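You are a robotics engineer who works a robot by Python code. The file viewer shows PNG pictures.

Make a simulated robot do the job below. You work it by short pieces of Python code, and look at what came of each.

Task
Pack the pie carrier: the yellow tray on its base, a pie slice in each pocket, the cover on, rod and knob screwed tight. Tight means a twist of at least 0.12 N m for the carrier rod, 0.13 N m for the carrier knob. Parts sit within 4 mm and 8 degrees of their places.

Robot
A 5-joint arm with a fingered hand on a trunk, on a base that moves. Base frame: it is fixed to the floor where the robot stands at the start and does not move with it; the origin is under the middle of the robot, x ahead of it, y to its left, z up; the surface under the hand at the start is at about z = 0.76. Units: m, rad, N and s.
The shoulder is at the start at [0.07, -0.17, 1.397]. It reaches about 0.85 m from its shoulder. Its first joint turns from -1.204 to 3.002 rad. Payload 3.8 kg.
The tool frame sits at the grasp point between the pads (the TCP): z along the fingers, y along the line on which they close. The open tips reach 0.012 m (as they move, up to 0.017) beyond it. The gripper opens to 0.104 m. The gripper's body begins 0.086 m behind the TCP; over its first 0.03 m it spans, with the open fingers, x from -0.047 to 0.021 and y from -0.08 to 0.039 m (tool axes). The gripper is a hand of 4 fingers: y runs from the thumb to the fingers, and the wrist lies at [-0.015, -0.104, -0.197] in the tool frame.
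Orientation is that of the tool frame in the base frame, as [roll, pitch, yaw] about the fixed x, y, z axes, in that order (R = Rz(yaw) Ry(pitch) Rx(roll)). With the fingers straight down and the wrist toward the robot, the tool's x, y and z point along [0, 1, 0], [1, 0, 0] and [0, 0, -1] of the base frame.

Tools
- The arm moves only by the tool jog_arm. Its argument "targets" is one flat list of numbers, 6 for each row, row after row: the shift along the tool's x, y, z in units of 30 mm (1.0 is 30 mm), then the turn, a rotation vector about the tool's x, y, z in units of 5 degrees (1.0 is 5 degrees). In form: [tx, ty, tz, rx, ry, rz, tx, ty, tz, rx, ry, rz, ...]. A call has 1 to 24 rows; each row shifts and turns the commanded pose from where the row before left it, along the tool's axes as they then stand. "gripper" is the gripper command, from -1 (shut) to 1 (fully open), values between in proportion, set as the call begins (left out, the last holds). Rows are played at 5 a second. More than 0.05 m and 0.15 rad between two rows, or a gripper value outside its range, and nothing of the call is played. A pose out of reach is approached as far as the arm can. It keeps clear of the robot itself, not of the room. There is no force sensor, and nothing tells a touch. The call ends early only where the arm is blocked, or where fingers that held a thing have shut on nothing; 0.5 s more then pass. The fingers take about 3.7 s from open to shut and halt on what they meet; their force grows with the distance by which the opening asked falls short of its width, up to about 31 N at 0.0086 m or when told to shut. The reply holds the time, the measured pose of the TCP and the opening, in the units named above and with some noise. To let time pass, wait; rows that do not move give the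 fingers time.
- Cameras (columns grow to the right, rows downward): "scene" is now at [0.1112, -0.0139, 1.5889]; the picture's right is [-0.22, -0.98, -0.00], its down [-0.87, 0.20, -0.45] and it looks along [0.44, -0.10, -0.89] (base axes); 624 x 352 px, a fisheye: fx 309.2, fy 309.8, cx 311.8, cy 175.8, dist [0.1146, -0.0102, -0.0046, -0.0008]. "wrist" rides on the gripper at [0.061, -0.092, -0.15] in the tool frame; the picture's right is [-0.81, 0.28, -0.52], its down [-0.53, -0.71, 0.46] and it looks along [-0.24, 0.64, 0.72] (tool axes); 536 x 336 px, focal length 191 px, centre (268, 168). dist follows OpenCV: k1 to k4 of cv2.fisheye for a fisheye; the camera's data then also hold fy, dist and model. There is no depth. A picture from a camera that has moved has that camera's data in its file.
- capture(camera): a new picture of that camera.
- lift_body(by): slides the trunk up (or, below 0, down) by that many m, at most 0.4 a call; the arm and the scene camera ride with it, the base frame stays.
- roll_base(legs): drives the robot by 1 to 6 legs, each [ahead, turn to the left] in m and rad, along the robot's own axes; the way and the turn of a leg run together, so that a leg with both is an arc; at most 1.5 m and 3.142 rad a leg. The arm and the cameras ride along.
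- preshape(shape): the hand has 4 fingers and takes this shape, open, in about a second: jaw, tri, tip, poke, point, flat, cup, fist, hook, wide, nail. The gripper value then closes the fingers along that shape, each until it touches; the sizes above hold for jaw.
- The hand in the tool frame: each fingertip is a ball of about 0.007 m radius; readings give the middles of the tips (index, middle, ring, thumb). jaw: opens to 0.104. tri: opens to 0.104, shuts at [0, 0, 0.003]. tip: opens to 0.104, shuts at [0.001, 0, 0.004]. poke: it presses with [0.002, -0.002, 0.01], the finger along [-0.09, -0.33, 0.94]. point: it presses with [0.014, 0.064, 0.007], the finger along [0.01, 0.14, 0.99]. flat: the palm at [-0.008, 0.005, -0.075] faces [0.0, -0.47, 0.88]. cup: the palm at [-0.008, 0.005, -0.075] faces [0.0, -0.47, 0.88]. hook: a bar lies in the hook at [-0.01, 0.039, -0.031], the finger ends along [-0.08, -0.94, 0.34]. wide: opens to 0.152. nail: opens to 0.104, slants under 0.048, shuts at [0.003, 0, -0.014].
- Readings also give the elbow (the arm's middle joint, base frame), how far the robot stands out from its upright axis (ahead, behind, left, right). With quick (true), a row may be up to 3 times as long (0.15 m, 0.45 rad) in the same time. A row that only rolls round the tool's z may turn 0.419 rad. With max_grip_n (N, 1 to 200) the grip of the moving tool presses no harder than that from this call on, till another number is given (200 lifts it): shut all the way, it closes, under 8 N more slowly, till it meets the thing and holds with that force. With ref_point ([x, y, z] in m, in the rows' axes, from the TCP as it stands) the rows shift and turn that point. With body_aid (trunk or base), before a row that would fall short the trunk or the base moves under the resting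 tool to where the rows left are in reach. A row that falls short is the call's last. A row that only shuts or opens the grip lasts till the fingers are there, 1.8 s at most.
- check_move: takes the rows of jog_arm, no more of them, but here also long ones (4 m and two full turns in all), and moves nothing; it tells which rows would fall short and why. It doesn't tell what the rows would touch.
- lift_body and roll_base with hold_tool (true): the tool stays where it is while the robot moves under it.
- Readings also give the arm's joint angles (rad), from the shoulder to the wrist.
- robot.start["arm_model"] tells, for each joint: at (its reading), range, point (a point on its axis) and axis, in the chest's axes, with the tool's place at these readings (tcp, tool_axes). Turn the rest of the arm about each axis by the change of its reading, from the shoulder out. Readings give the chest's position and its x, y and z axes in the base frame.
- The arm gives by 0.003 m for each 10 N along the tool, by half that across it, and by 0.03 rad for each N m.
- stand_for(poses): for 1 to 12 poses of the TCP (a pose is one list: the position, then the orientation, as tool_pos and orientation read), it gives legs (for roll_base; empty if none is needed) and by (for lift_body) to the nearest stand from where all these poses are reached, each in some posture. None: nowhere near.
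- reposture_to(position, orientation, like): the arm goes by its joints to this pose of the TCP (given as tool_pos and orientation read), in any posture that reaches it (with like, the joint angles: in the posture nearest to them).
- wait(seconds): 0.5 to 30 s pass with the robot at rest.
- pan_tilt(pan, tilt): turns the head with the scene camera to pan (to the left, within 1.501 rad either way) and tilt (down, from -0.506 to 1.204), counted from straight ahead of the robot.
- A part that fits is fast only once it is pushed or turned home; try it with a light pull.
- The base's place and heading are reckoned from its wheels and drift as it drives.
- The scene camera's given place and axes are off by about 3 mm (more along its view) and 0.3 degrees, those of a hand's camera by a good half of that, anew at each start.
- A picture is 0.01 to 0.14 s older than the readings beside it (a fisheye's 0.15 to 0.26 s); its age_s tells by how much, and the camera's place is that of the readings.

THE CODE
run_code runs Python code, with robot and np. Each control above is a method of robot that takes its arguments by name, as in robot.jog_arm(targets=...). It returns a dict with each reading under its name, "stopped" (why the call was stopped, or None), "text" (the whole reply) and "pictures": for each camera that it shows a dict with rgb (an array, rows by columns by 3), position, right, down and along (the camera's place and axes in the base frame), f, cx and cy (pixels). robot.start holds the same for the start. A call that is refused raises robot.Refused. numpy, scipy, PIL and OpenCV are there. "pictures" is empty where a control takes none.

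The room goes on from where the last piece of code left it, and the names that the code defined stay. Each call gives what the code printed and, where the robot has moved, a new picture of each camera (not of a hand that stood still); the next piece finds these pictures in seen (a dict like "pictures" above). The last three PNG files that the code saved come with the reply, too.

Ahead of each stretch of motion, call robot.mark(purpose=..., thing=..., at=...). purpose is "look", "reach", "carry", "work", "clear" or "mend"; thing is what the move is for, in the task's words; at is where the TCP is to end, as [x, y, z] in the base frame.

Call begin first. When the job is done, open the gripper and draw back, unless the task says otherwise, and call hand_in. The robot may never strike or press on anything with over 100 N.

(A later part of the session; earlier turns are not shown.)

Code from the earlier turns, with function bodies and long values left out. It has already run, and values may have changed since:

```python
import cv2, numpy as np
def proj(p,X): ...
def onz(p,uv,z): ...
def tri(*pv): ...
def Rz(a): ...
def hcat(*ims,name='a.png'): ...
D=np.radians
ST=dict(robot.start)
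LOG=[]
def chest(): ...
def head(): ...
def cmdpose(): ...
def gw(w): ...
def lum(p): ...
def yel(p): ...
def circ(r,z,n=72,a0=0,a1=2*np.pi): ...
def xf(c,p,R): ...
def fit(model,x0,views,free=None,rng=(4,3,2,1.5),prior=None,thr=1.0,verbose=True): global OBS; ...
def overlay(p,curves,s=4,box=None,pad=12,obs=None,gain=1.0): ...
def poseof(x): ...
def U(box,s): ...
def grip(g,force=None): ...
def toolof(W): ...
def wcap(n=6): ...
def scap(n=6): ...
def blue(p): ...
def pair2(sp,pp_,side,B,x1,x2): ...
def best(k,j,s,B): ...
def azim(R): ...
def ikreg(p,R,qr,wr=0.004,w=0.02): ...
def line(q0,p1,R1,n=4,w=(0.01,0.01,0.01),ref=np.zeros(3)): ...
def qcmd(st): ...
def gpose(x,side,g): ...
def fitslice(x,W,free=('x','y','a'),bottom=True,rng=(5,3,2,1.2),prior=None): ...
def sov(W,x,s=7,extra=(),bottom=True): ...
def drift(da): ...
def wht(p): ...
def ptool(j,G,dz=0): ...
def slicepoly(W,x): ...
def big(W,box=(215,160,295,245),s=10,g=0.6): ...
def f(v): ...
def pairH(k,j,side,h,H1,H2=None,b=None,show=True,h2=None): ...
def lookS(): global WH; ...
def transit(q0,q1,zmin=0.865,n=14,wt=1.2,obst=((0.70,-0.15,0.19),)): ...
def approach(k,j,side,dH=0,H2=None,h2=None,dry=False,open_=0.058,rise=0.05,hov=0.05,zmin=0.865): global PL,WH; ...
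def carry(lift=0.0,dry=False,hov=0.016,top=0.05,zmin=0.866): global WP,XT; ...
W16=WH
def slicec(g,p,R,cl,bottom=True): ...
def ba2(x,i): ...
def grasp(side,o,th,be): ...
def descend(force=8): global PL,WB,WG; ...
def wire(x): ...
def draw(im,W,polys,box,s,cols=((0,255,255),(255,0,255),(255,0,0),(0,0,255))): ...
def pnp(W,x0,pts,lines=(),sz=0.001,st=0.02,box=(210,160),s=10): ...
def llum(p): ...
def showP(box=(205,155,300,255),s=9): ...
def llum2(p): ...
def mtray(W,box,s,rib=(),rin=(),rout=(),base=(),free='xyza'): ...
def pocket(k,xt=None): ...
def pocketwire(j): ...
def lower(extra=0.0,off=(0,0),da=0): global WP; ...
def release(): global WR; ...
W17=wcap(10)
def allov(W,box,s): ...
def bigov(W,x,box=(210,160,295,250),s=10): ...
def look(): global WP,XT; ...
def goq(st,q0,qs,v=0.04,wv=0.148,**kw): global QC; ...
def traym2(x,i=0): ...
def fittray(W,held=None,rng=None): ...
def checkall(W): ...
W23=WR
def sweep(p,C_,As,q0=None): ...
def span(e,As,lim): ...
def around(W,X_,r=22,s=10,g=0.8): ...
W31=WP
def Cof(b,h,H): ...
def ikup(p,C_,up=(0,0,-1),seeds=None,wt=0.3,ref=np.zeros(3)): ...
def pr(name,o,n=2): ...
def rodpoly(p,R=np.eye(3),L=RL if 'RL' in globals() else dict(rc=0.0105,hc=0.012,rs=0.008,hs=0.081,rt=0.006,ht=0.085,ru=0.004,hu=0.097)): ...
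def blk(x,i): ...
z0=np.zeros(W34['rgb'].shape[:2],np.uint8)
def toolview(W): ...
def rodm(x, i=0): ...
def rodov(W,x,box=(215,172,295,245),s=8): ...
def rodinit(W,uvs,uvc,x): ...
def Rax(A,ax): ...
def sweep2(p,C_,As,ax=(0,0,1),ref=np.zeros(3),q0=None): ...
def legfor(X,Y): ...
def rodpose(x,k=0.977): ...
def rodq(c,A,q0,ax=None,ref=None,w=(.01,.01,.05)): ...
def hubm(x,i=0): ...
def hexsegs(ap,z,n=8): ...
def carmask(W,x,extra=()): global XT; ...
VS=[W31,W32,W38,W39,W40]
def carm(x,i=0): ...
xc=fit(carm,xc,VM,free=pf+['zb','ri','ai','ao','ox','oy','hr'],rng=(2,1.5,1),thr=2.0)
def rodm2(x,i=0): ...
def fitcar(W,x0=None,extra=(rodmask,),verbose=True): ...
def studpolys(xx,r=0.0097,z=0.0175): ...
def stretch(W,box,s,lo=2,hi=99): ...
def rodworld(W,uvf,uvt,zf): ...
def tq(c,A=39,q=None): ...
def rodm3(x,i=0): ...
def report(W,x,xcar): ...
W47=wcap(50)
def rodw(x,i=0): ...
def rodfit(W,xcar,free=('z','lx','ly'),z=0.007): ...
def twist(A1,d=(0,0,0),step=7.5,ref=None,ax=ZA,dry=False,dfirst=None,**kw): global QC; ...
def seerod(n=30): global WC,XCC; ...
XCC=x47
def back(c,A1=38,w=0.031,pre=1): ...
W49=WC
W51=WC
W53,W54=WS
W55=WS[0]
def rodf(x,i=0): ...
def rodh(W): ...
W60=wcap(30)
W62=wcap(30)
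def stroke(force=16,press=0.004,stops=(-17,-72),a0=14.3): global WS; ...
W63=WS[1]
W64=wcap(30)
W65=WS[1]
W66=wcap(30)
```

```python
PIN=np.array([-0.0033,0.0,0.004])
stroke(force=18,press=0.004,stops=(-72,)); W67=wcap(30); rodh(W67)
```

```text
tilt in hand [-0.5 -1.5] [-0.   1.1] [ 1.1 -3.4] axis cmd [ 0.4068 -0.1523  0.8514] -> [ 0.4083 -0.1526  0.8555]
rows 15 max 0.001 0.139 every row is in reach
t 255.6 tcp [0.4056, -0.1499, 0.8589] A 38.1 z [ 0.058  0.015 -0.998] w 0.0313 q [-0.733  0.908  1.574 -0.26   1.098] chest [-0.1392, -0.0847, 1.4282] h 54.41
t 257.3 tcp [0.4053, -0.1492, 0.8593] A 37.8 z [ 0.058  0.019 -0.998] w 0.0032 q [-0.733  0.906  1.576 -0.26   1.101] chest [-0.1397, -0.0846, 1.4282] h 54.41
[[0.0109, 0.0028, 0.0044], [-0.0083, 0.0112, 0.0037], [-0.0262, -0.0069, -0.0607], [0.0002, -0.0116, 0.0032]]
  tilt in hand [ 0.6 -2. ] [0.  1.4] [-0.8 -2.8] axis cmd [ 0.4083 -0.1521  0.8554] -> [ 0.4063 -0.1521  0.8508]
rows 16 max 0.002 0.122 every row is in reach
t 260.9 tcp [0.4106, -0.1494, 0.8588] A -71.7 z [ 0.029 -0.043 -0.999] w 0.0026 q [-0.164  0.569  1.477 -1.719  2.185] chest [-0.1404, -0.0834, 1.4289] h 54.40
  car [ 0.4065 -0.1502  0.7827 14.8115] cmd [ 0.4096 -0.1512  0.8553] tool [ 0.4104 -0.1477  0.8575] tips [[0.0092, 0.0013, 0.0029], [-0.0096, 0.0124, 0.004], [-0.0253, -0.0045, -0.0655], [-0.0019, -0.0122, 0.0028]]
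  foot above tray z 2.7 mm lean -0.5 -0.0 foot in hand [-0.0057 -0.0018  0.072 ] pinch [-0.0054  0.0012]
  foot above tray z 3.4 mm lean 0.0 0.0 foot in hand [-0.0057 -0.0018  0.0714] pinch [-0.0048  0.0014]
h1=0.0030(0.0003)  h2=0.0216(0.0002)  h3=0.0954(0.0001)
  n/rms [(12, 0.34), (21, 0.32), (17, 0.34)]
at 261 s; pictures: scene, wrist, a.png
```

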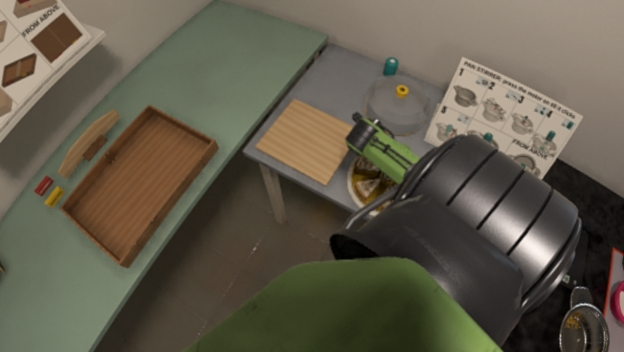

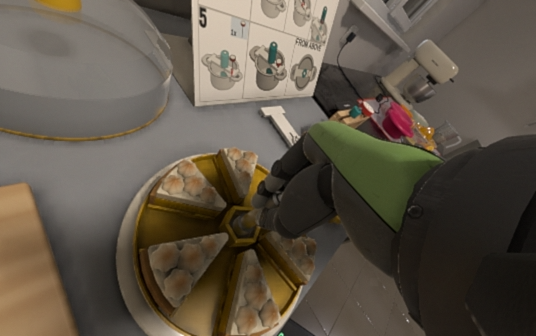

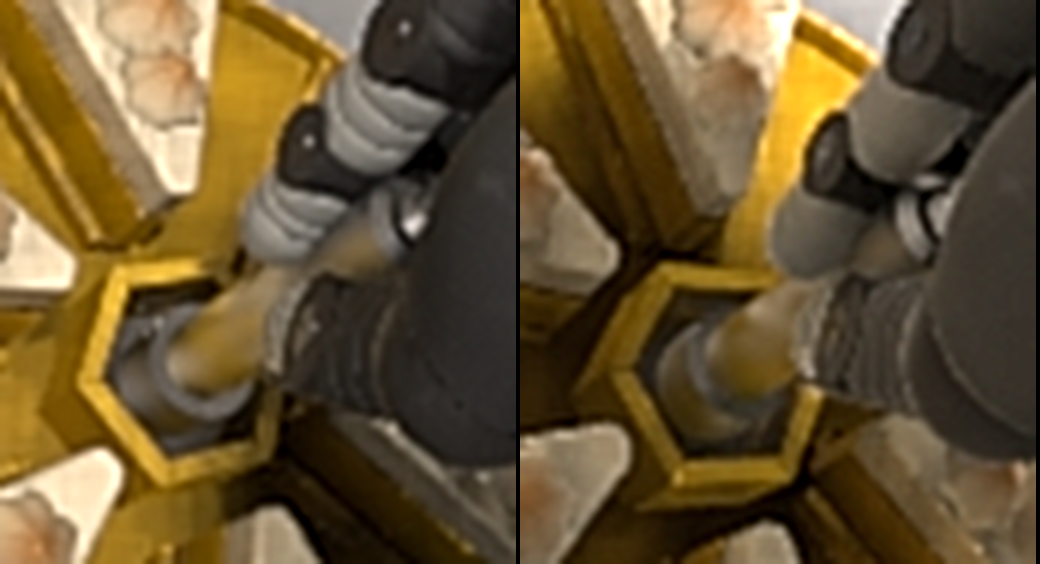

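```python
PIN=np.array([-0.003,0.0,0.004])
stroke(force=31,press=0.003,stops=(10,-17,-72)); W68=wcap(30); rodh(W68); WS68=WS
```

```text
tilt in hand [-0.5 -1.6] [0.  1.1] [ 1.  -3.3] axis cmd [ 0.4068 -0.1522  0.8512] -> [ 0.4083 -0.1525  0.8554]
rows 15 max 0.001 0.139 every row is in reach
t 265.1 tcp [0.4067, -0.1503, 0.8592] A 38.2 z [ 0.058  0.02  -0.998] w 0.0308 q [-0.733  0.909  1.571 -0.253  1.101] chest [-0.1401, -0.0849, 1.4279] h 54.41
t 266.8 tcp [0.4044, -0.1508, 0.8582] A 37.8 z [ 0.058  0.021 -0.998] w 0.005 q [-0.733  0.906  1.573 -0.255  1.103] chest [-0.1401, -0.0847, 1.429] h 54.40
[[0.0105, 0.0066, 0.0025], [-0.0107, 0.0084, 0.0036], [-0.0255, -0.0074, -0.0599], [-0.0002, -0.0116, 0.0028]]
  tilt in hand [ 0.6 -2.1] [ 0.  -0.2] [-0.   0.4] axis cmd [ 0.4082 -0.1523  0.8552] -> [ 0.4075 -0.1527  0.852 ]
rows 4 max 0.002 0.124 every row is in reach
t 268.1 tcp [0.4053, -0.1479, 0.8584] A 10.3 z [-0.002 -0.002 -1.   ] w 0.0031 q [-0.649  0.831  1.672 -0.7    1.396] chest [-0.1418, -0.0839, 1.4295] h 54.41
  car [ 0.4077 -0.1522  0.7814 14.624 ] cmd [ 0.4066 -0.15    0.8563] tool [ 0.4058 -0.148   0.8574] tips [[0.0083, 0.0042, 0.002], [-0.0102, 0.011, 0.0052], [-0.0249, -0.0032, -0.0661], [-0.0012, -0.0116, 0.0029]]
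  foot above tray z 5.9 mm lean -2.4 0.1 foot in hand [-0.0048  0.0014  0.0701] pinch [-0.0043 -0.0016]
  foot above tray z 2.4 mm lean 0.0 0.0 foot in hand [-0.0048  0.0014  0.0737] pinch [-0.005   0.0011]
  tilt in hand [-0.   0.8] [-0.   1.3] [0.  1.4] axis cmd [ 0.4071 -0.1529  0.8523] -> [ 0.4064 -0.1528  0.8521]
rows 4 max 0.000 0.118 every row is in reach
t 269.4 tcp [0.408, -0.1469, 0.8594] A -17.1 z [-0.019  0.007 -1.   ] w 0.0028 q [-0.515  0.733  1.695 -1.098  1.648] chest [-0.1417, -0.084, 1.4285] h 54.41
  car [ 0.407  -0.1527  0.782  14.09  ] cmd [ 0.4076 -0.1498  0.8561] tool [ 0.4082 -0.1474  0.8581] tips [[0.0071, 0.0026, 0.0013], [-0.0102, 0.011, 0.0052], [-0.0249, -0.0032, -0.0661], [-0.0016, -0.0118, 0.0026]]
  foot above tray z 2.7 mm lean -1.1 -0.1 foot in hand [-0.0058  0.0021  0.0734] pinch [-0.0064 -0.0005]
  foot above tray z 2.5 mm lean 0.0 0.0 foot in hand [-0.0058  0.0021  0.0736] pinch [-0.0059  0.0007]
  tilt in hand [0.  1.3] [-0.  -0.1] [-0.8 -2.9] axis cmd [ 0.4066 -0.1527  0.8521] -> [ 0.4059 -0.1525  0.8518]
rows 8 max 0.000 0.122 every row is in reach
t 271.5 tcp [0.4089, -0.1489, 0.8585] A -71.8 z [ 0.033 -0.04  -0.999] w 0.0034 q [-0.169  0.571  1.484 -1.716  2.189] chest [-0.1416, -0.0843, 1.4285] h 54.40
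  car [ 0.4045 -0.1514  0.7826 14.0209] cmd [ 0.4089 -0.1509  0.8559] tool [ 0.4088 -0.1495  0.8579] tips [[0.008, 0.0043, 0.0026], [-0.0102, 0.011, 0.0052], [-0.0249, -0.0032, -0.0661], [-0.0004, -0.0108, 0.0012]]
  foot above tray z -1.2 mm lean -0.7 -1.9 foot in hand [-0.0061 -0.0027  0.0763] pinch [-0.0064  0.0027]
  foot above tray z 2.2 mm lean 0.0 0.0 foot in hand [-0.006  -0.0025  0.073 ] pinch [-0.0048  0.0007]
h1=0.0037(0.0003)  h2=0.0211(0.0002)  h3=0.0949(0.0002)
  n/rms [(9, 0.14), (25, 0.25), (12, 0.21)]
at 271 s; pictures: scene, wrist
```

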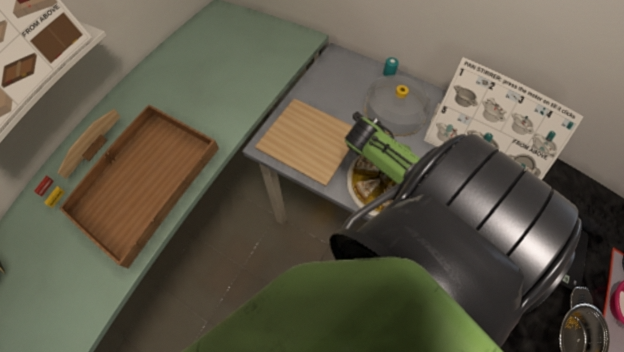

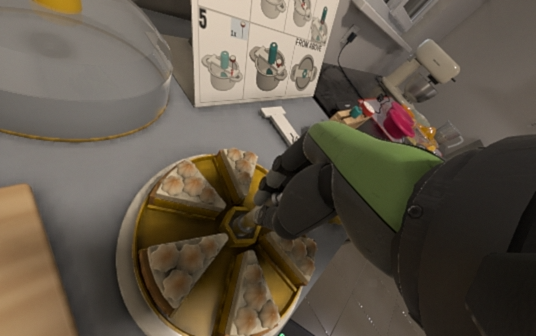

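```python
def bossm(x,i=0):
    p=np.array([xc[k+str(i)] for k in 'xyz']); R=Rz(D(14.4)); P,T=xf(hexsegs(0.0168,x['hb']),p,R); c=np.array(VS[i]['position']); v=(p-c)[:2]; v/=np.linalg.norm(v)
    n=np.c_[T[:,1],-T[:,0]]; ok=n@v>0.35
    return [(P[ok],T[ok],'in',blue)]
for i in (0,1,2):
    f_=lambda x,j,i=i:bossm(x,i)
    try: b_=fit(f_,dict(hb=0.004),[dict(VS[i],mask=z0)],rng=(3,2,1),thr=0.5)
    except Exception as e: print(e)
def bossm2(x,i): return [(a,b,'in',lum) for a,b,_,_ in bossm(x,i)]
for i in (0,1,2):
    b_=fit(lambda x,j,i=i:bossm2(x,i),dict(hb=0.004),[dict(VS[i],mask=z0)],rng=(3,2,1),thr=0.5)
ims=[]
for W in (W49,WS68[0],W47,WS68[2],W68):
    xx=fitcar(W,XCC,verbose=False)
    uv=proj(W,[xx['x'],xx['y'],xx['z']+0.017]); M=np.float32([[10,0,170-10*uv[0]],[0,10,190-10*uv[1]]])
    im=cv2.warpAffine(W['rgb'].astype(np.float32),M,(340,380),flags=cv2.INTER_CUBIC); ims.append(np.clip(im*255/np.percentile(im,97),0,255).astype(np.uint8)); rodh(W)
hcat(*ims,name='c.png'); hcat(*[stretch(W,(210,162,296,256),5) for W in WS68],name='b.png')
```

```text
hb=0.0010(0.0002)
  n/rms [(16, 0.19)]
hb=0.0016(0.0002)
  n/rms [(14, 0.15)]
hb=0.0010(0.0002)
  n/rms [(15, 0.14)]
hb=0.0005(0.0002)
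  n/rms [(14, 0.2)]
hb=0.0011(0.0002)
  n/rms [(13, 0.13)]
hb=0.0006(0.0002)
  n/rms [(14, 0.13)]
h1=0.0093(0.0003)  h2=0.0231(0.0002)  h3=0.0978(0.0001)
  n/rms [(16, 0.19), (30, 0.15), (16, 0.28)]
h1=0.0041(0.0005)  h2=0.0195(0.0002)  h3=0.0940(0.0001)
  n/rms [(11, 0.47), (29, 0.22), (17, 0.11)]
h1=0.0073(0.0005)  h2=0.0242(0.0002)  h3=0.0984(0.0002)
  n/rms [(9, 0.57), (30, 0.44), (20, 0.4)]
h1=0.0102(0.0003)  h2=0.0206(0.0002)  h3=0.0946(0.0002)
  n/rms [(24, 0.44), (24, 0.37), (13, 0.44)]
h1=0.0037(0.0003)  h2=0.0211(0.0002)  h3=0.0949(0.0002)
  n/rms [(9, 0.14), (25, 0.25), (12, 0.21)]
at 271 s; pictures: c.png, b.png
```

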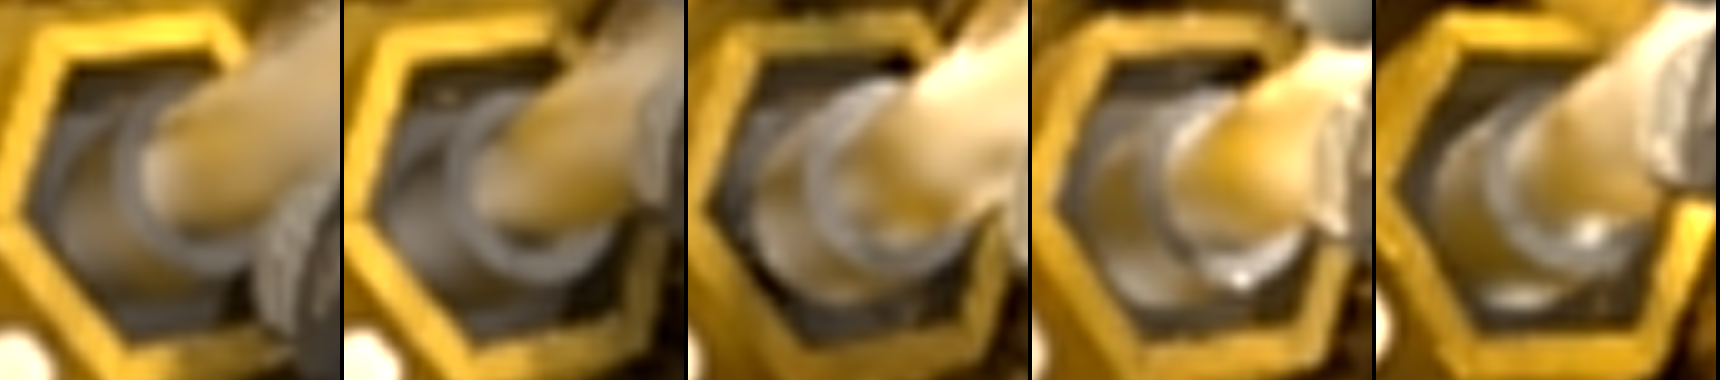

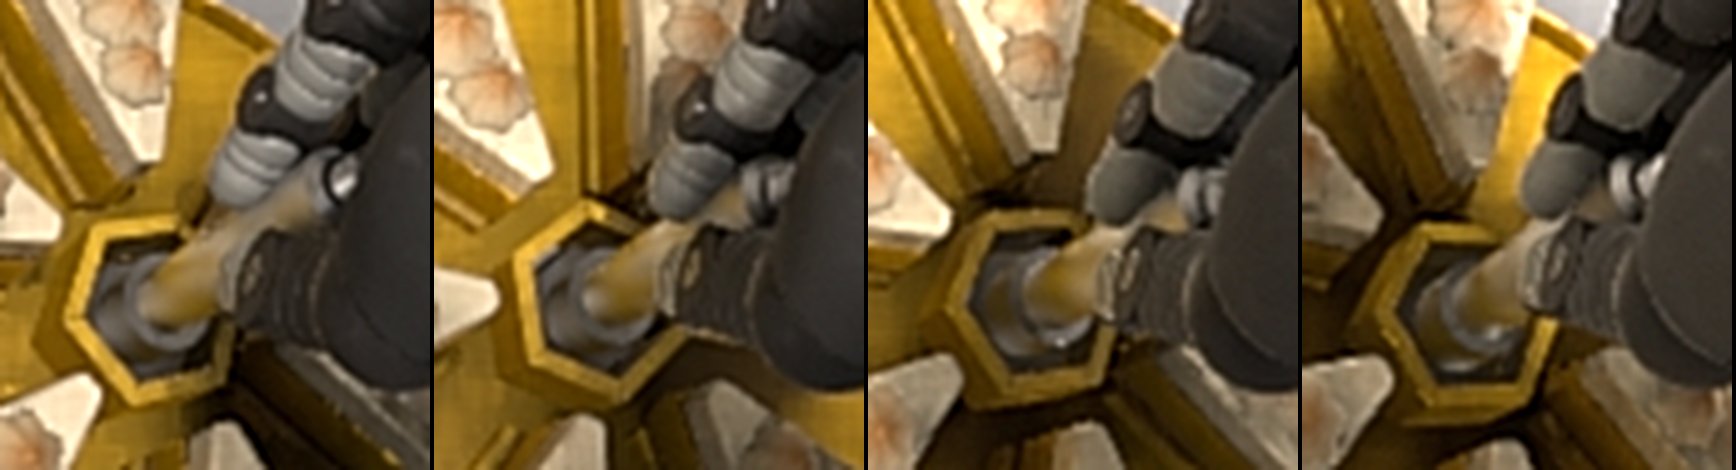

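```python
HH=[]
def stroke2(force=26,press=0.003):
    global WO,WGp,WE
    back([0.4083,-0.1526,0.8545]); WO=wcap(20); rodh(WO); grip(-1,force); WGp=wcap(20); rodh(WGp)
    twist(-72,dfirst=(0,-0.0005,-press),d=(-0.002,0.0005,-0.0006),step=7); seerod(20); WE=WC; rodh(WE); HH.append((WO,WGp,WE))
    hcat(*[stretch(W,(210,162,296,256),6) for W in HH[-1]],name='a.png')
stroke2()
```

```text
tilt in hand [-0.5 -1.6] [-0.   1.1] [ 1.1 -3.5] axis cmd [ 0.4062 -0.152   0.8519] -> [ 0.4083 -0.1527  0.8546]
rows 15 max 0.000 0.140 every row is in reach
t 275.7 tcp [0.407, -0.1509, 0.8589] A 38.1 z [ 0.058  0.024 -0.998] w 0.0315 q [-0.735  0.908  1.569 -0.251  1.101] chest [-0.1402, -0.0845, 1.4283] h 54.41
h1=0.0053(0.0009)  h2=0.0187(0.0002)  h3=0.0937(0.0001)
  n/rms [(12, 0.58), (30, 0.21), (19, 0.23)]
t 277.4 tcp [0.4052, -0.151, 0.8582] A 38.0 z [ 0.055  0.02  -0.998] w 0.0074 q [-0.735  0.906  1.569 -0.251  1.103] chest [-0.14, -0.0846, 1.4288] h 54.40
[[0.0098, 0.0095, 0.0042], [-0.0117, 0.0053, 0.0022], [-0.0253, -0.0065, -0.0597], [-0.0001, -0.011, 0.0028]]
h1=0.0077(0.0005)  h2=0.0188(0.0002)  h3=0.0961(0.0003)
  n/rms [(12, 0.24), (30, 0.16), (9, 0.54)]
  tilt in hand [ 0.7 -2. ] [0.  1.3] [-0.9 -2.9] axis cmd [ 0.4088 -0.1537  0.8552] -> [ 0.4068 -0.1537  0.8516]
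rows 16 max 0.002 0.122 every row is in reach
t 281.0 tcp [0.4052, -0.1505, 0.8581] A -71.8 z [ 0.026 -0.043 -0.999] w 0.0058 q [-0.169  0.565  1.48  -1.717  2.187] chest [-0.1413, -0.0843, 1.429] h 54.42
  car [ 0.4056 -0.1507  0.7826 13.9542] cmd [ 0.4087 -0.1521  0.8556] tool [ 0.4065 -0.148   0.8564] tips [[0.0098, 0.0095, 0.0042], [-0.012, 0.0071, 0.0009], [-0.0243, -0.0041, -0.0662], [-0.0019, -0.0098, 0.0018]]
  foot above tray z -1.6 mm lean -0.8 -1.9 foot in hand [-0.0029 -0.0008  0.0755] pinch [-0.0036  0.0045]
  foot above tray z 1.9 mm lean 0.0 0.0 foot in hand [-0.0028 -0.0007  0.0719] pinch [-0.0019  0.0026]
h1=0.0037(0.0003)  h2=0.0206(0.0002)  h3=0.0942(0.0001)
  n/rms [(15, 0.52), (27, 0.4), (20, 0.35)]
at 281 s; pictures: scene, wrist, a.png
```

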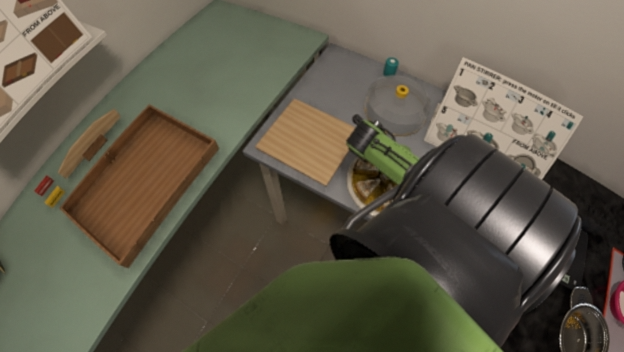

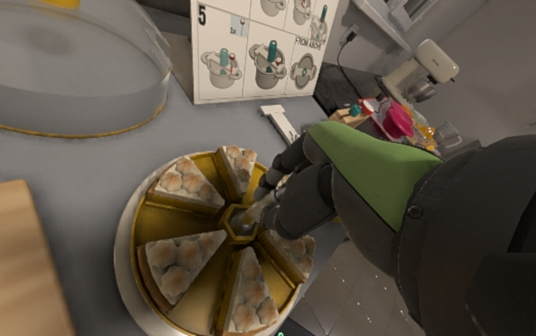

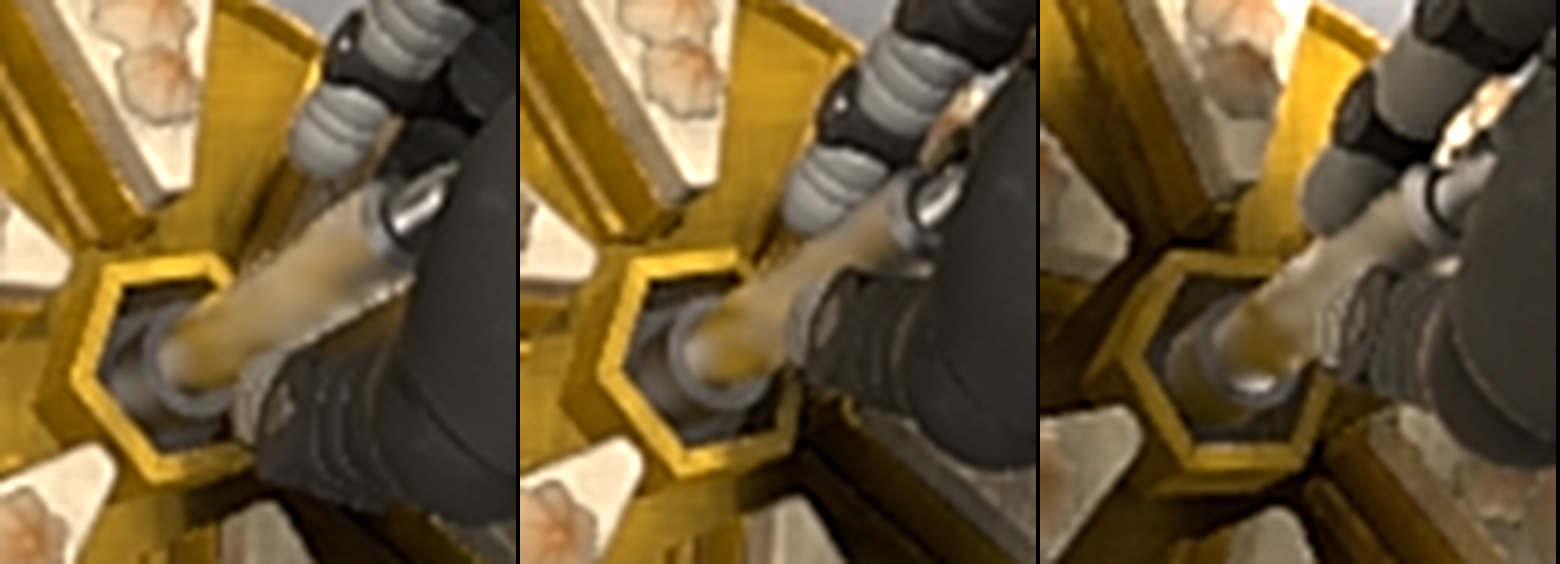

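```python
def rodh(W):
    xx=fitcar(W,XCC,verbose=False)
    fit(rodf,dict(_W=W,x=xx['x'],y=xx['y']-0.0005,z=xx['z'],h1=0.002,h2=0.0195,h3=0.0937),[dict(W,mask=z0)],free=['h1','h2','h3'],rng=(2,1.5,1),thr=0.5)
stroke2(force=20)
```

```text
tilt in hand [-0.5 -1.6] [-0.   1.2] [ 1.1 -3.5] axis cmd [ 0.406  -0.1532  0.8516] -> [ 0.4083 -0.1526  0.8545]
rows 15 max 0.000 0.140 every row is in reach
t 285.2 tcp [0.407, -0.1503, 0.8579] A 38.1 z [ 0.059  0.022 -0.998] w 0.0302 q [-0.73   0.904  1.567 -0.25   1.096] chest [-0.1395, -0.0841, 1.4292] h 54.41
h1=0.0047(0.0004)  h2=0.0182(0.0002)  h3=0.0933(0.0001)
  n/rms [(14, 0.32), (30, 0.21), (19, 0.2)]
t 286.9 tcp [0.4054, -0.1514, 0.857] A 37.8 z [ 0.057  0.02  -0.998] w 0.0045 q [-0.73   0.902  1.567 -0.251  1.098] chest [-0.1398, -0.0842, 1.4286] h 54.40
[[0.011, 0.0065, 0.0039], [-0.0079, 0.0103, 0.0046], [-0.0256, -0.0065, -0.0614], [-0.0001, -0.0113, 0.0027]]
h1=0.0046(0.0005)  h2=0.0185(0.0002)  h3=0.0932(0.0001)
  n/rms [(12, 0.56), (30, 0.2), (15, 0.18)]
  tilt in hand [ 0.7 -2.1] [0.  1.4] [-0.8 -2.8] axis cmd [ 0.4086 -0.1528  0.8545] -> [ 0.4066 -0.1528  0.8509]
rows 16 max 0.002 0.122 every row is in reach
t 290.6 tcp [0.4075, -0.1468, 0.8574] A -71.5 z [ 0.03  -0.036 -0.999] w 0.0034 q [-0.171  0.565  1.484 -1.71   2.185] chest [-0.1414, -0.0824, 1.4288] h 54.43
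  car [ 0.406  -0.1505  0.7832 14.6101] cmd [ 0.4099 -0.1518  0.8553] tool [ 0.4085 -0.1462  0.8568] tips [[0.0086, 0.0034, 0.0026], [-0.0133, 0.009, 0.0028], [-0.025, -0.0043, -0.0656], [-0.007, -0.0083, 0.001]]
  foot above tray z -1.2 mm lean -0.6 -1.7 foot in hand [-0.005   0.0006  0.0748] pinch [-0.0053  0.0055]
  foot above tray z 1.9 mm lean 0.0 0.0 foot in hand [-0.005   0.0007  0.0717] pinch [-0.0039  0.0037]
h1=0.0043(0.0003)  h2=0.0204(0.0002)  h3=0.0942(0.0001)
  n/rms [(16, 0.38), (26, 0.26), (19, 0.18)]
at 291 s; pictures: scene, wrist, a.png
```

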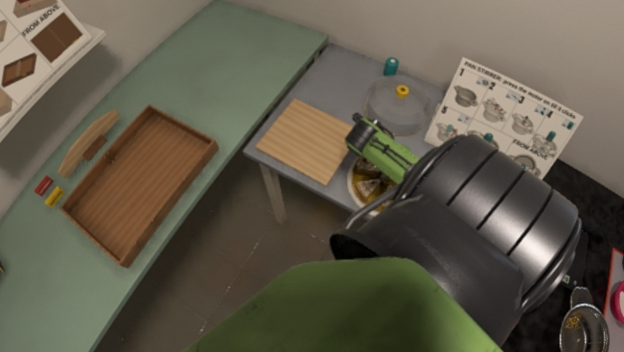

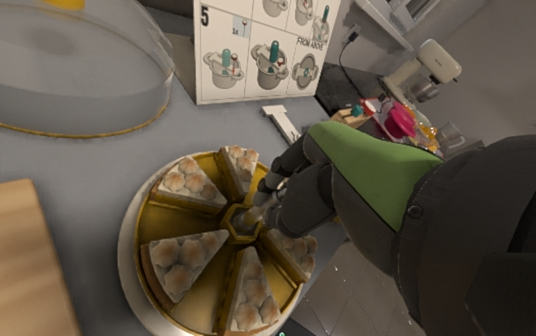

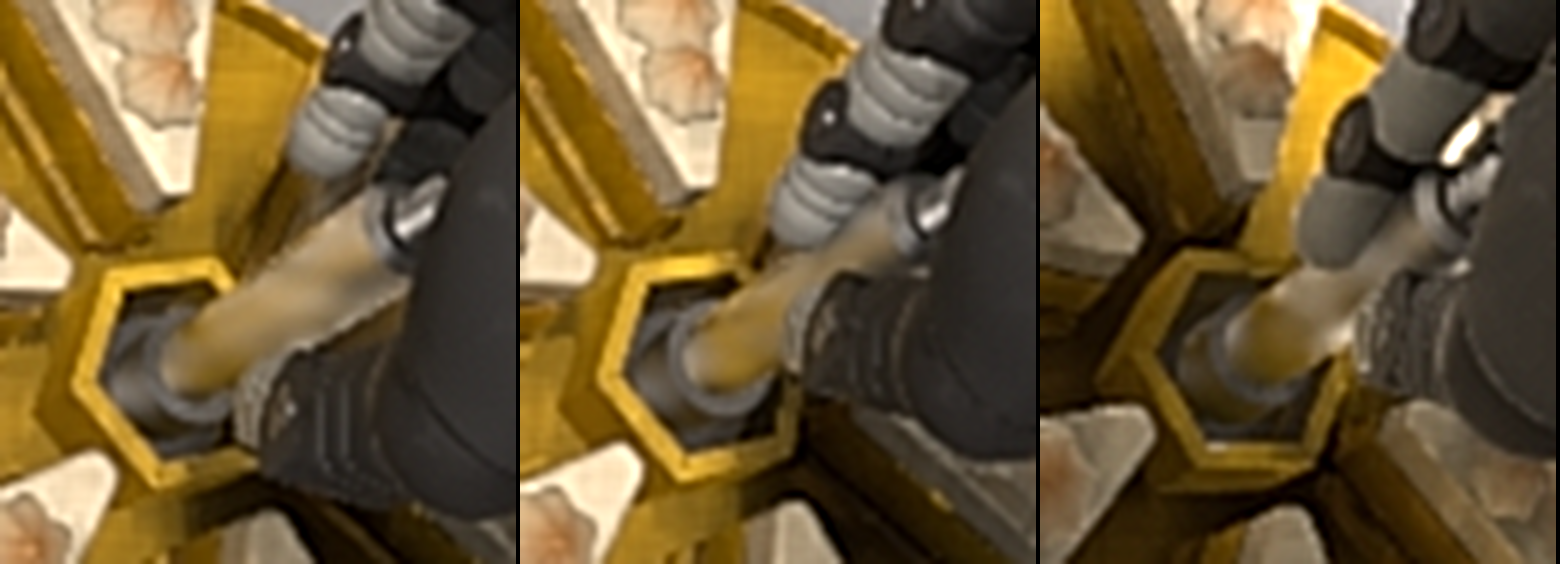

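```python
CV=np.array([0.70,-0.15,0.86])
S69=scap(20)
VV=[W65,WS68[1],W63,W51,W31,S69]
hcat(*[around(W,CV,24,8) for W in VV[:4]],name='a.png'); hcat(around(W31,CV,24,8),around(S69,CV,16,12),around(W16,CV,64,3),around(W17,CV,64,3),name='b.png')
hcat(big(W65,(170,0,420,160),5),name='c.png')
```

```text
box 249 23; box 305 71; box 265 31; box 228 8; box 231 0; box 385 75; box 0 0; box 24 20;
at 291 s; pictures: a.png, b.png, c.png
```

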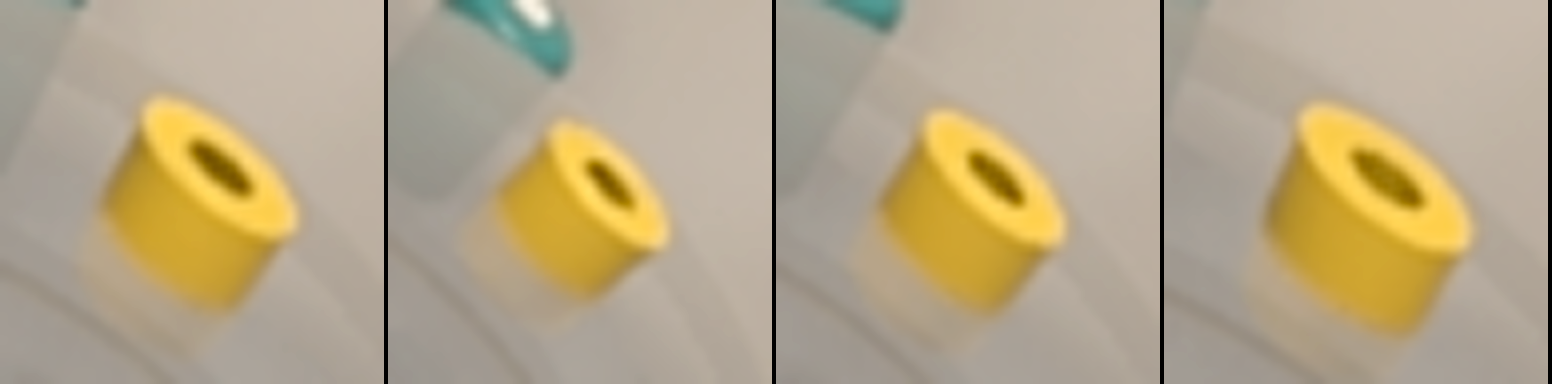

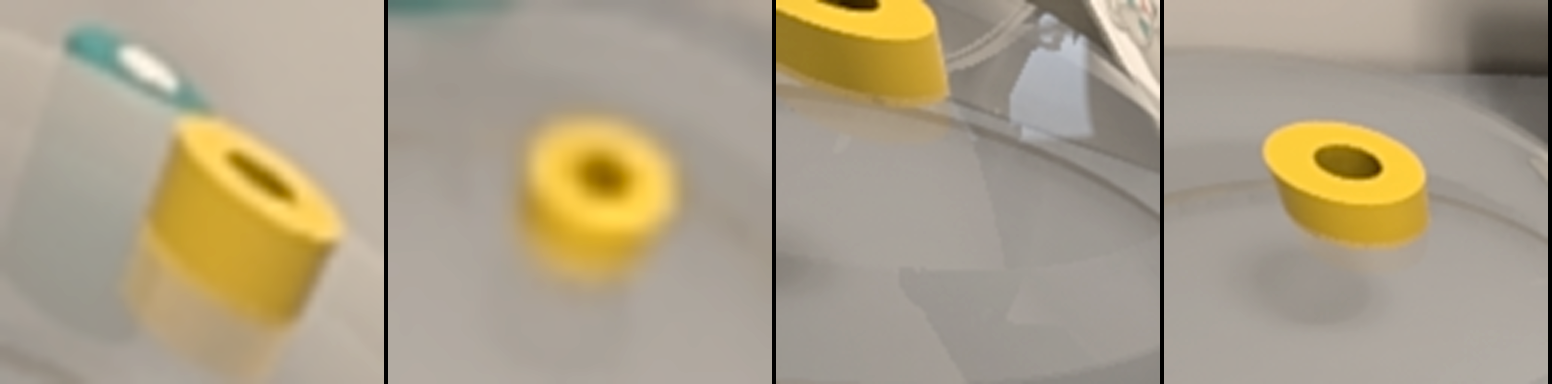

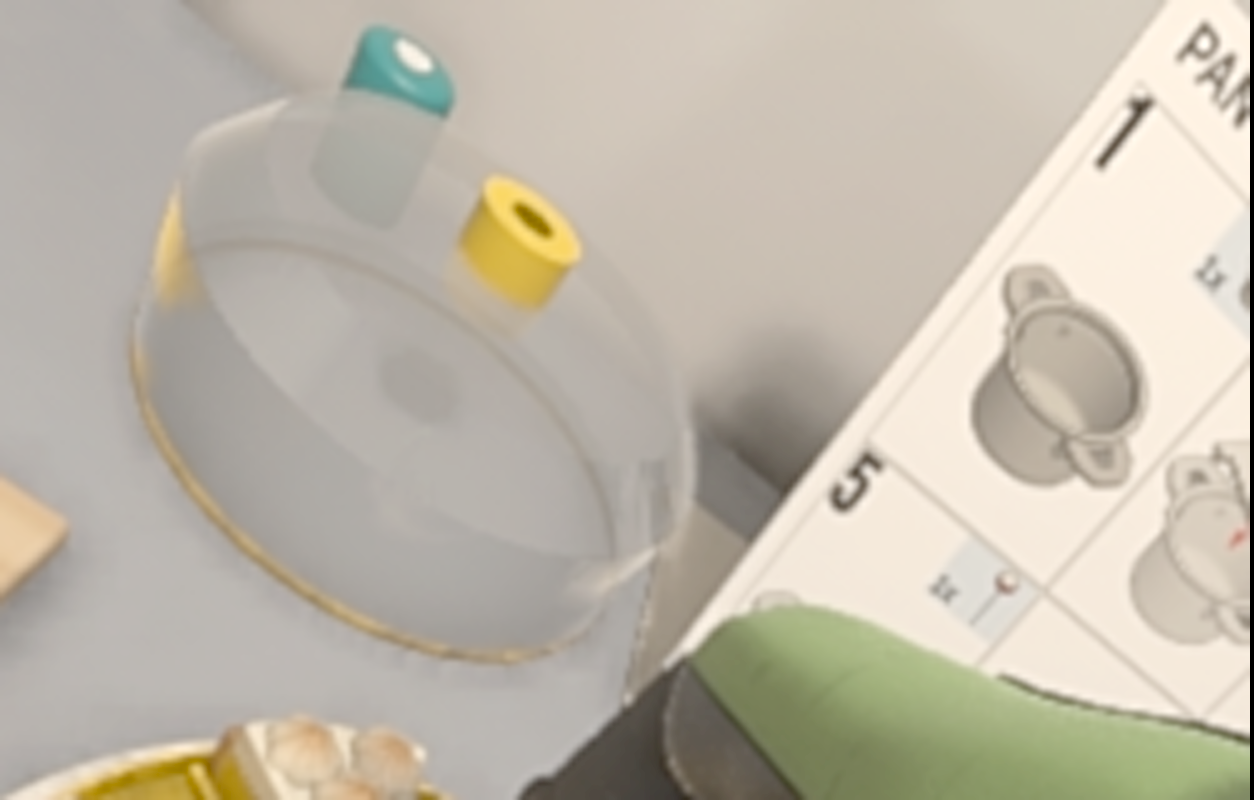

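```python
def covm(x,i=0):
    p,R=poseof(x)
    return [(*xf(circ(x['R'],0,90),p,R),'ridge',yel),(*xf(circ(x['rh'],x['H'],40),p,R),'in',lum),(*xf(circ(x['ro'],x['H'],24),p,R),'out',lum)]
def covm1(x,i=0):
    p,R=poseof(x); c=np.array(CVW[i]['position']); a=np.arctan2(*(R.T@(c-p))[1::-1])
    return [(*xf(circ(x['R'],0,90),p,R),'ridge',yel),(*xf(circ(x['rh'],x['H'],20,a+D(100),a+D(260)),p,R),'in',yel),(*xf(circ(x['rh'],x['H'],20,a-D(70),a+D(70)),p,R),'in',lum),(*xf(circ(x['ro'],x['H'],24),p,R),'out',lum),(*xf(circ(x['rh'],x['Hb'],20,a-D(70),a+D(70)),p,R),'in',yel)]
print(tri((W65,U((249,23),8)(221,168)),(S69,U((385,75),12)(603-388,175))))
CVW=[W65,WS68[1],W63,W51,W67,W60,W53,W55]
XV=fit(covm1,dict(x=0.70,y=-0.149,z=0.759,R=0.118,H=0.109,rh=0.02,ro=0.008,Hb=0.085),CVW,rng=(5,3,2,1.5),thr=0.5)
XV2=fit(covm1,dict(XV,z=0.759),CVW,free=['x','y','R','H','rh','ro','Hb'],rng=(3,2,1.5),thr=0.5)
CVW=[W17,W16,W23]; fit(covm1,XV,CVW,rng=(5,3,2,1.5),thr=0.5)
# card's left edge from two views
def plane(W,a,b):
    c=np.array(W['position']); n=np.cross(onz(W,a,0)-c,onz(W,b,0)-c); return n/np.linalg.norm(n),c
uh=U((170,0),5); n1,c1=plane(W65,uh(1170,0),uh(668,660))
hcat(big(W67,(120,0,330,130),5),big(S69,(360,40,520,160),6),name='c.png')
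```

```text
(array([ 0.7068, -0.1516,  0.8648]), [array([-0.2, -0.3]), array([0.2, 0.1])])
x=0.7000(0.0004)  y=-0.1515(0.0001)  z=0.7641(0.0003)  R=0.1109(0.0002)  H=0.1026(0.0002)  rh=0.0190(0.0001)  ro=0.0078(0.0001)  Hb=0.0840(0.0002)
  n/rms [(87, 0.55), (18, 0.64), (20, 0.27), (24, 0.43), (20, 0.4), (46, 0.39), (17, 0.61), (20, 0.61), (24, 0.41), (20, 0.31), (77, 0.35), (15, 0.41), (20, 0.12), (24, 0.19), (20, 0.33), (87, 0.44), (20, 0.58), (20, 0.51), (24, 0.38), (20, 0.4), (45, 0.81), (12, 0.74), (58, 0.53), (14, 0.9), (88, 0.33), (19, 0.59), (20, 0.19), (24, 0.32), (20, 0.38), (87, 0.59), (14, 0.74), (20, 0.47), (24, 0.59), (20, 0.66)]
x=0.7071(0.0001)  y=-0.1532(0.0001)  R=0.1132(0.0001)  H=0.1049(0.0001)  rh=0.0192(0.0001)  ro=0.0079(0.0001)  Hb=0.0859(0.0001)
  n/rms [(86, 0.54), (15, 0.64), (20, 0.24), (24, 0.41), (20, 0.36), (46, 0.41), (14, 0.62), (20, 0.53), (24, 0.32), (20, 0.27), (77, 0.43), (13, 0.41), (20, 0.14), (24, 0.25), (20, 0.38), (87, 0.46), (20, 0.55), (20, 0.59), (24, 0.46), (20, 0.48), (59, 0.67), (15, 0.83), (55, 0.81), (4, 1.4), (88, 0.37), (15, 0.55), (20, 0.18), (24, 0.33), (20, 0.36), (87, 0.64), (13, 0.74), (20, 0.44), (24, 0.6), (20, 0.63)]
x=0.7097(0.0001)  y=-0.1551(0.0001)  z=0.7577(0.0002)  R=0.1144(0.0001)  H=0.1054(0.0001)  rh=0.0201(0.0001)  ro=0.0087(0.0001)  Hb=0.0876(0.0002)
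  n/rms [(67, 0.37), (20, 0.39), (20, 0.34), (24, 0.48), (20, 0.53), (51, 0.62), (14, 1.0), (3, 0.67), (13, 0.21), (24, 0.9)]
at 291 s; pictures: none, as the robot has not moved
```

```python
hcat(big(W67,(120,0,330,130),4),big(S69,(360,40,520,160),5),name='d.png')
Cp,CR=chest()
for H in (1.25,1.27,1.29,1.31):
    pr('cover H%.2f'%H,ikup(np.array([0.707,-0.153,0.86]),Cof(Cp,head(),H),seeds=[[0.6,0.8,0.7,-1.3,1.4]]),1)
for dp in (0.42,0.45,0.47,0.49):
    pr('place d%.2f'%dp,ikup(np.array([0.407,-0.152,1.0]),Cof(Cp,head(),1.0+dp)),2)
print(ST['trunk travel left (down, up)'])
```

```text
cover H1.25 [ 0.75  0.86  0.5  -1.17  1.17] ep 0.0000 tilt err 0.0 A -46
   cover H1.27 [ 0.75  0.85  0.43 -1.07  1.13] ep 0.0000 tilt err 0.0 A -43
   cover H1.29 [ 0.76  0.83  0.35 -0.96  1.09] ep 0.0000 tilt err 0.4 A -39
   cover H1.31 [ 0.7   0.82  0.35 -0.86  1.07] ep 0.0002 tilt err 2.5 A -35
   place d0.42 [-1.07  1.5   2.21 -1.39  2.44] ep 0.0007 tilt err 11.3 A -11
   place d0.42 [-0.44  0.87  2.1  -1.94  2.02] ep 0.0006 tilt err 13.0 A -45
   place d0.45 [-1.12  1.54  2.11 -1.15  2.44] ep 0.0004 tilt err 5.0 A -5
   place d0.47 [-1.12  1.52  2.02 -0.96  2.34] ep 0.0000 tilt err 0.1 A 1
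   place d0.49 [-0.95  1.26  1.96 -0.88  1.96] ep 0.0000 tilt err 0.0 A 5
[-0.881, 0.059]
at 291 s; pictures: d.png
```

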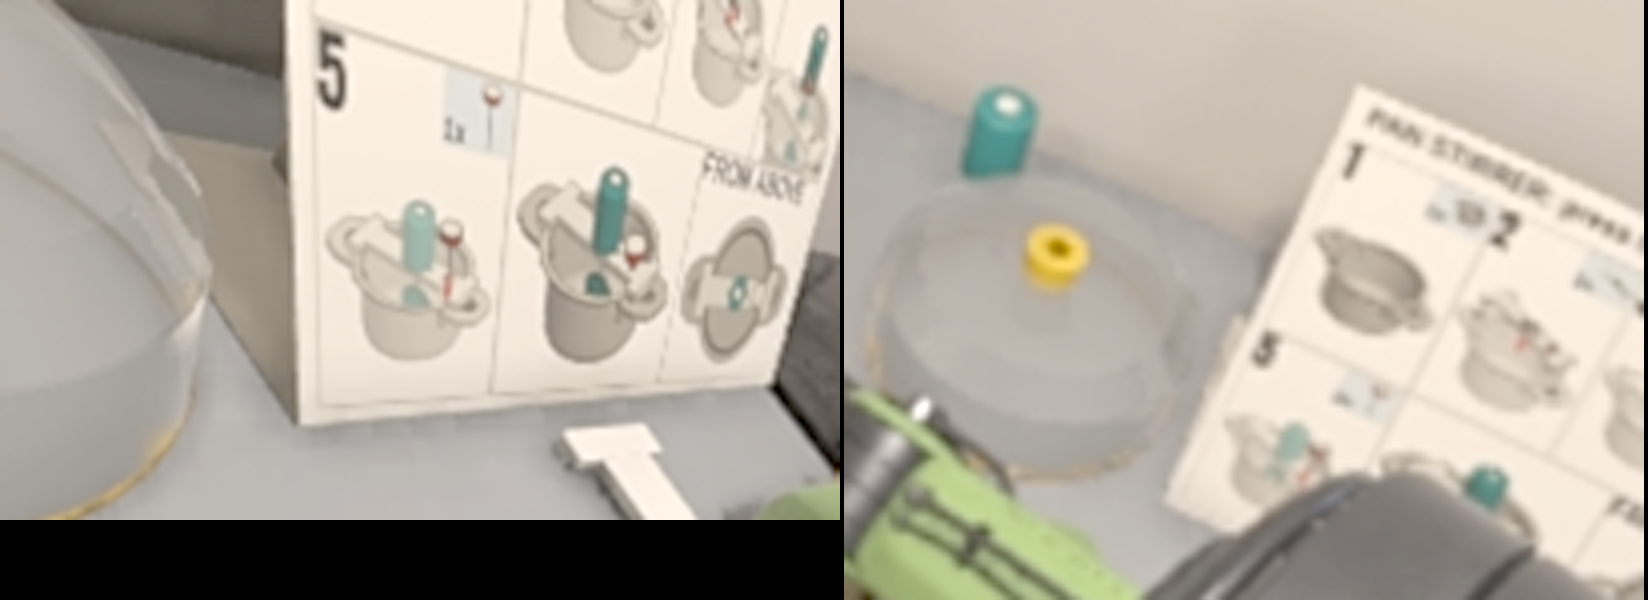

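```python
ui=U((120,0),4); uj=U((360,40),5)
print(onz(W67,ui(300,425),0.76),onz(S69,uj(1167-844,500),0.76))
n2,c2=plane(W67,ui(285,0),ui(300,425)); n3,c3=plane(S69,uj(1167-844,500),uj(1360-844,85))
CARD=[]
for z in (0.77,0.85,0.9,0.95,1.0):
    A_=np.array([n1,n2,n3]); b_=np.array([n1@c1,n2@c2,n3@c3])-A_[:,2]*z; X=np.linalg.lstsq(A_[:,:2],b_,rcond=None)[0]; CARD.append([*X,z]); print(z,X,np.hypot(X[0]-0.707,X[1]+0.153)-0.115)
HP=1.27
st=cmdpose(); q0=qcmd(st)
qg=ikup(np.array([0.707,-0.153,0.86]),Cof(chest()[0],head(),HP),seeds=[[0.6,0.8,0.7,-1.3,1.4]])[0][0]
qs=line(q0,st[0]+[0,0,0.06],st[1],3); qs+=transit(qs[-1],qg,0.93,obst=())
goq(st,q0,qs,dry=True)
```

```text
[ 0.5987 -0.2635  0.76  ] [ 0.6021 -0.2647  0.76  ]
0.77 [ 0.6045 -0.2651] 0.036912556973165325
0.85 [ 0.6486 -0.2757] 0.020903239943810506
0.9 [ 0.6761 -0.2823] 0.017941734218219
0.95 [ 0.7036 -0.2889] 0.020941623297555237
1.0 [ 0.7312 -0.2955] 0.02953218109025184
  line end err mm [-0.  0. -0.] deg [-3.7 -2.4  0.7]
  z 0.875..1.020 maxtilt 8 elbow zmin 1.15
    [ 0.41  -0.152  0.875] A -72 tilt 4 [-0.18  0.59  1.54 -1.77  2.19]
    [ 0.41  -0.152  0.913] A -71 tilt 7 [-0.21  0.64  1.67 -1.9   2.2 ]
    [ 0.443 -0.148  0.93 ] A -70 tilt 8 [-0.13  0.67  1.61 -1.89  2.12]
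    [ 0.482 -0.144  0.934] A -68 tilt 8 [-0.04  0.7   1.48 -1.83  2.03]
    [ 0.52  -0.141  0.941] A -66 tilt 7 [ 0.06  0.72  1.35 -1.75  1.94]
    [ 0.558 -0.141  0.95 ] A -64 tilt 6 [ 0.17  0.74  1.2  -1.67  1.83]
    [ 0.595 -0.141  0.961] A -62 tilt 5 [ 0.28  0.76  1.05 -1.57  1.71]
    [ 0.631 -0.144  0.975] A -58 tilt 3 [ 0.41  0.78  0.88 -1.45  1.57]
    [ 0.666 -0.147  0.992] A -53 tilt 2 [ 0.55  0.81  0.69 -1.31  1.4 ]
    [ 0.698 -0.152  1.013] A -45 tilt 0 [ 0.71  0.84  0.49 -1.13  1.2 ]
    [ 0.707 -0.154  1.02 ] A -43 tilt 0 [ 0.75  0.85  0.43 -1.07  1.13]
rows 11 max 0.039 0.129 every row is in reach
at 291 s; pictures: scene, wrist
```

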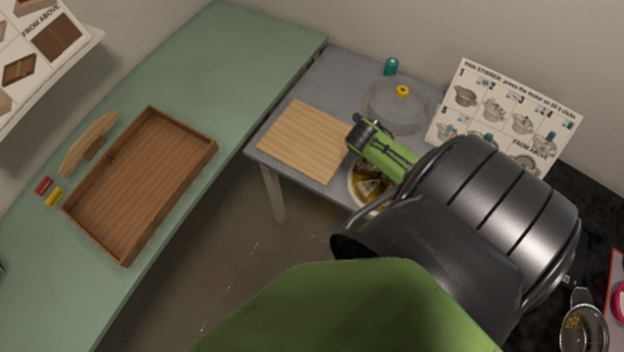

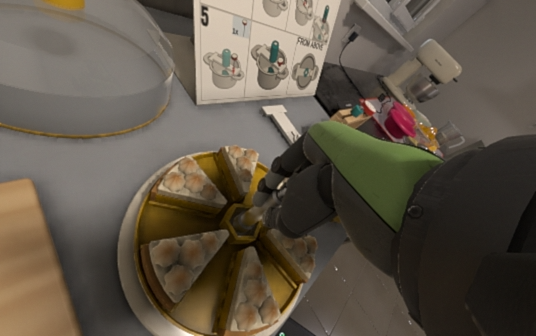

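```python
robot.mark(purpose='clear',thing='carrier rod',at=[0.41,-0.152,0.915])
grip(gw(0.035))
W70=wcap(20); rodh(W70)
robot.mark(purpose='reach',thing='cover',at=[0.707,-0.153,0.86])
st=cmdpose(); q0=qcmd(st)
qs=line(q0,st[0]+[-0.002,0,0.06],st[1],3); qs+=transit(qs[-1],qg,0.93,obst=())
goq(st,q0,qs,grip=gw(0.07))
W71=wcap(20); S71=scap(10); CVW=[W71]
XV=fit(covm1,dict(XV2,R=0.1135),CVW,free=list('xyz'),rng=(6,4,2,1.5),thr=0.5); print(toolof(W71)[0])
hcat(overlay(W71,covm1(XV),6),name='a.png')
```

```text
t 291.8 tcp [0.4119, -0.1507, 0.8568] A -71.9 z [ 0.029 -0.043 -0.999] w 0.0353 q [-0.166  0.569  1.473 -1.714  2.189] chest [-0.1393, -0.0851, 1.4281] h 54.38
[[0.0092, 0.025, 0.004], [-0.008, 0.0233, 0.0039], [-0.0247, -0.0065, -0.055], [0.0, -0.0262, 0.0028]]
h1=0.0033(0.0003)  h2=0.0210(0.0002)  h3=0.0941(0.0002)
  n/rms [(9, 0.19), (19, 0.3), (20, 0.41)]
  line end err mm [-0.  0. -0.] deg [-3.4 -2.2  0.7]
  z 0.875..1.018 maxtilt 8 elbow zmin 1.15
rows 11 max 0.039 0.129 every row is in reach
t 294.4 tcp [0.7079, -0.1566, 1.0187] A -43.0 z [-0.005 -0.    -1.   ] w 0.069 q [ 0.759  0.846  0.419 -1.072  1.129] chest [-0.1397, -0.0848, 1.4281] h 54.40
x=0.7044(0.0001)  y=-0.1513(0.0001)  z=0.7599(0.0003)
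  n/rms [(67, 0.55), (20, 0.08), (16, 0.62), (24, 0.44), (20, 0.19)]
[ 0.7068 -0.1565  1.0177]
at 294 s; pictures: scene, wrist, a.png
```

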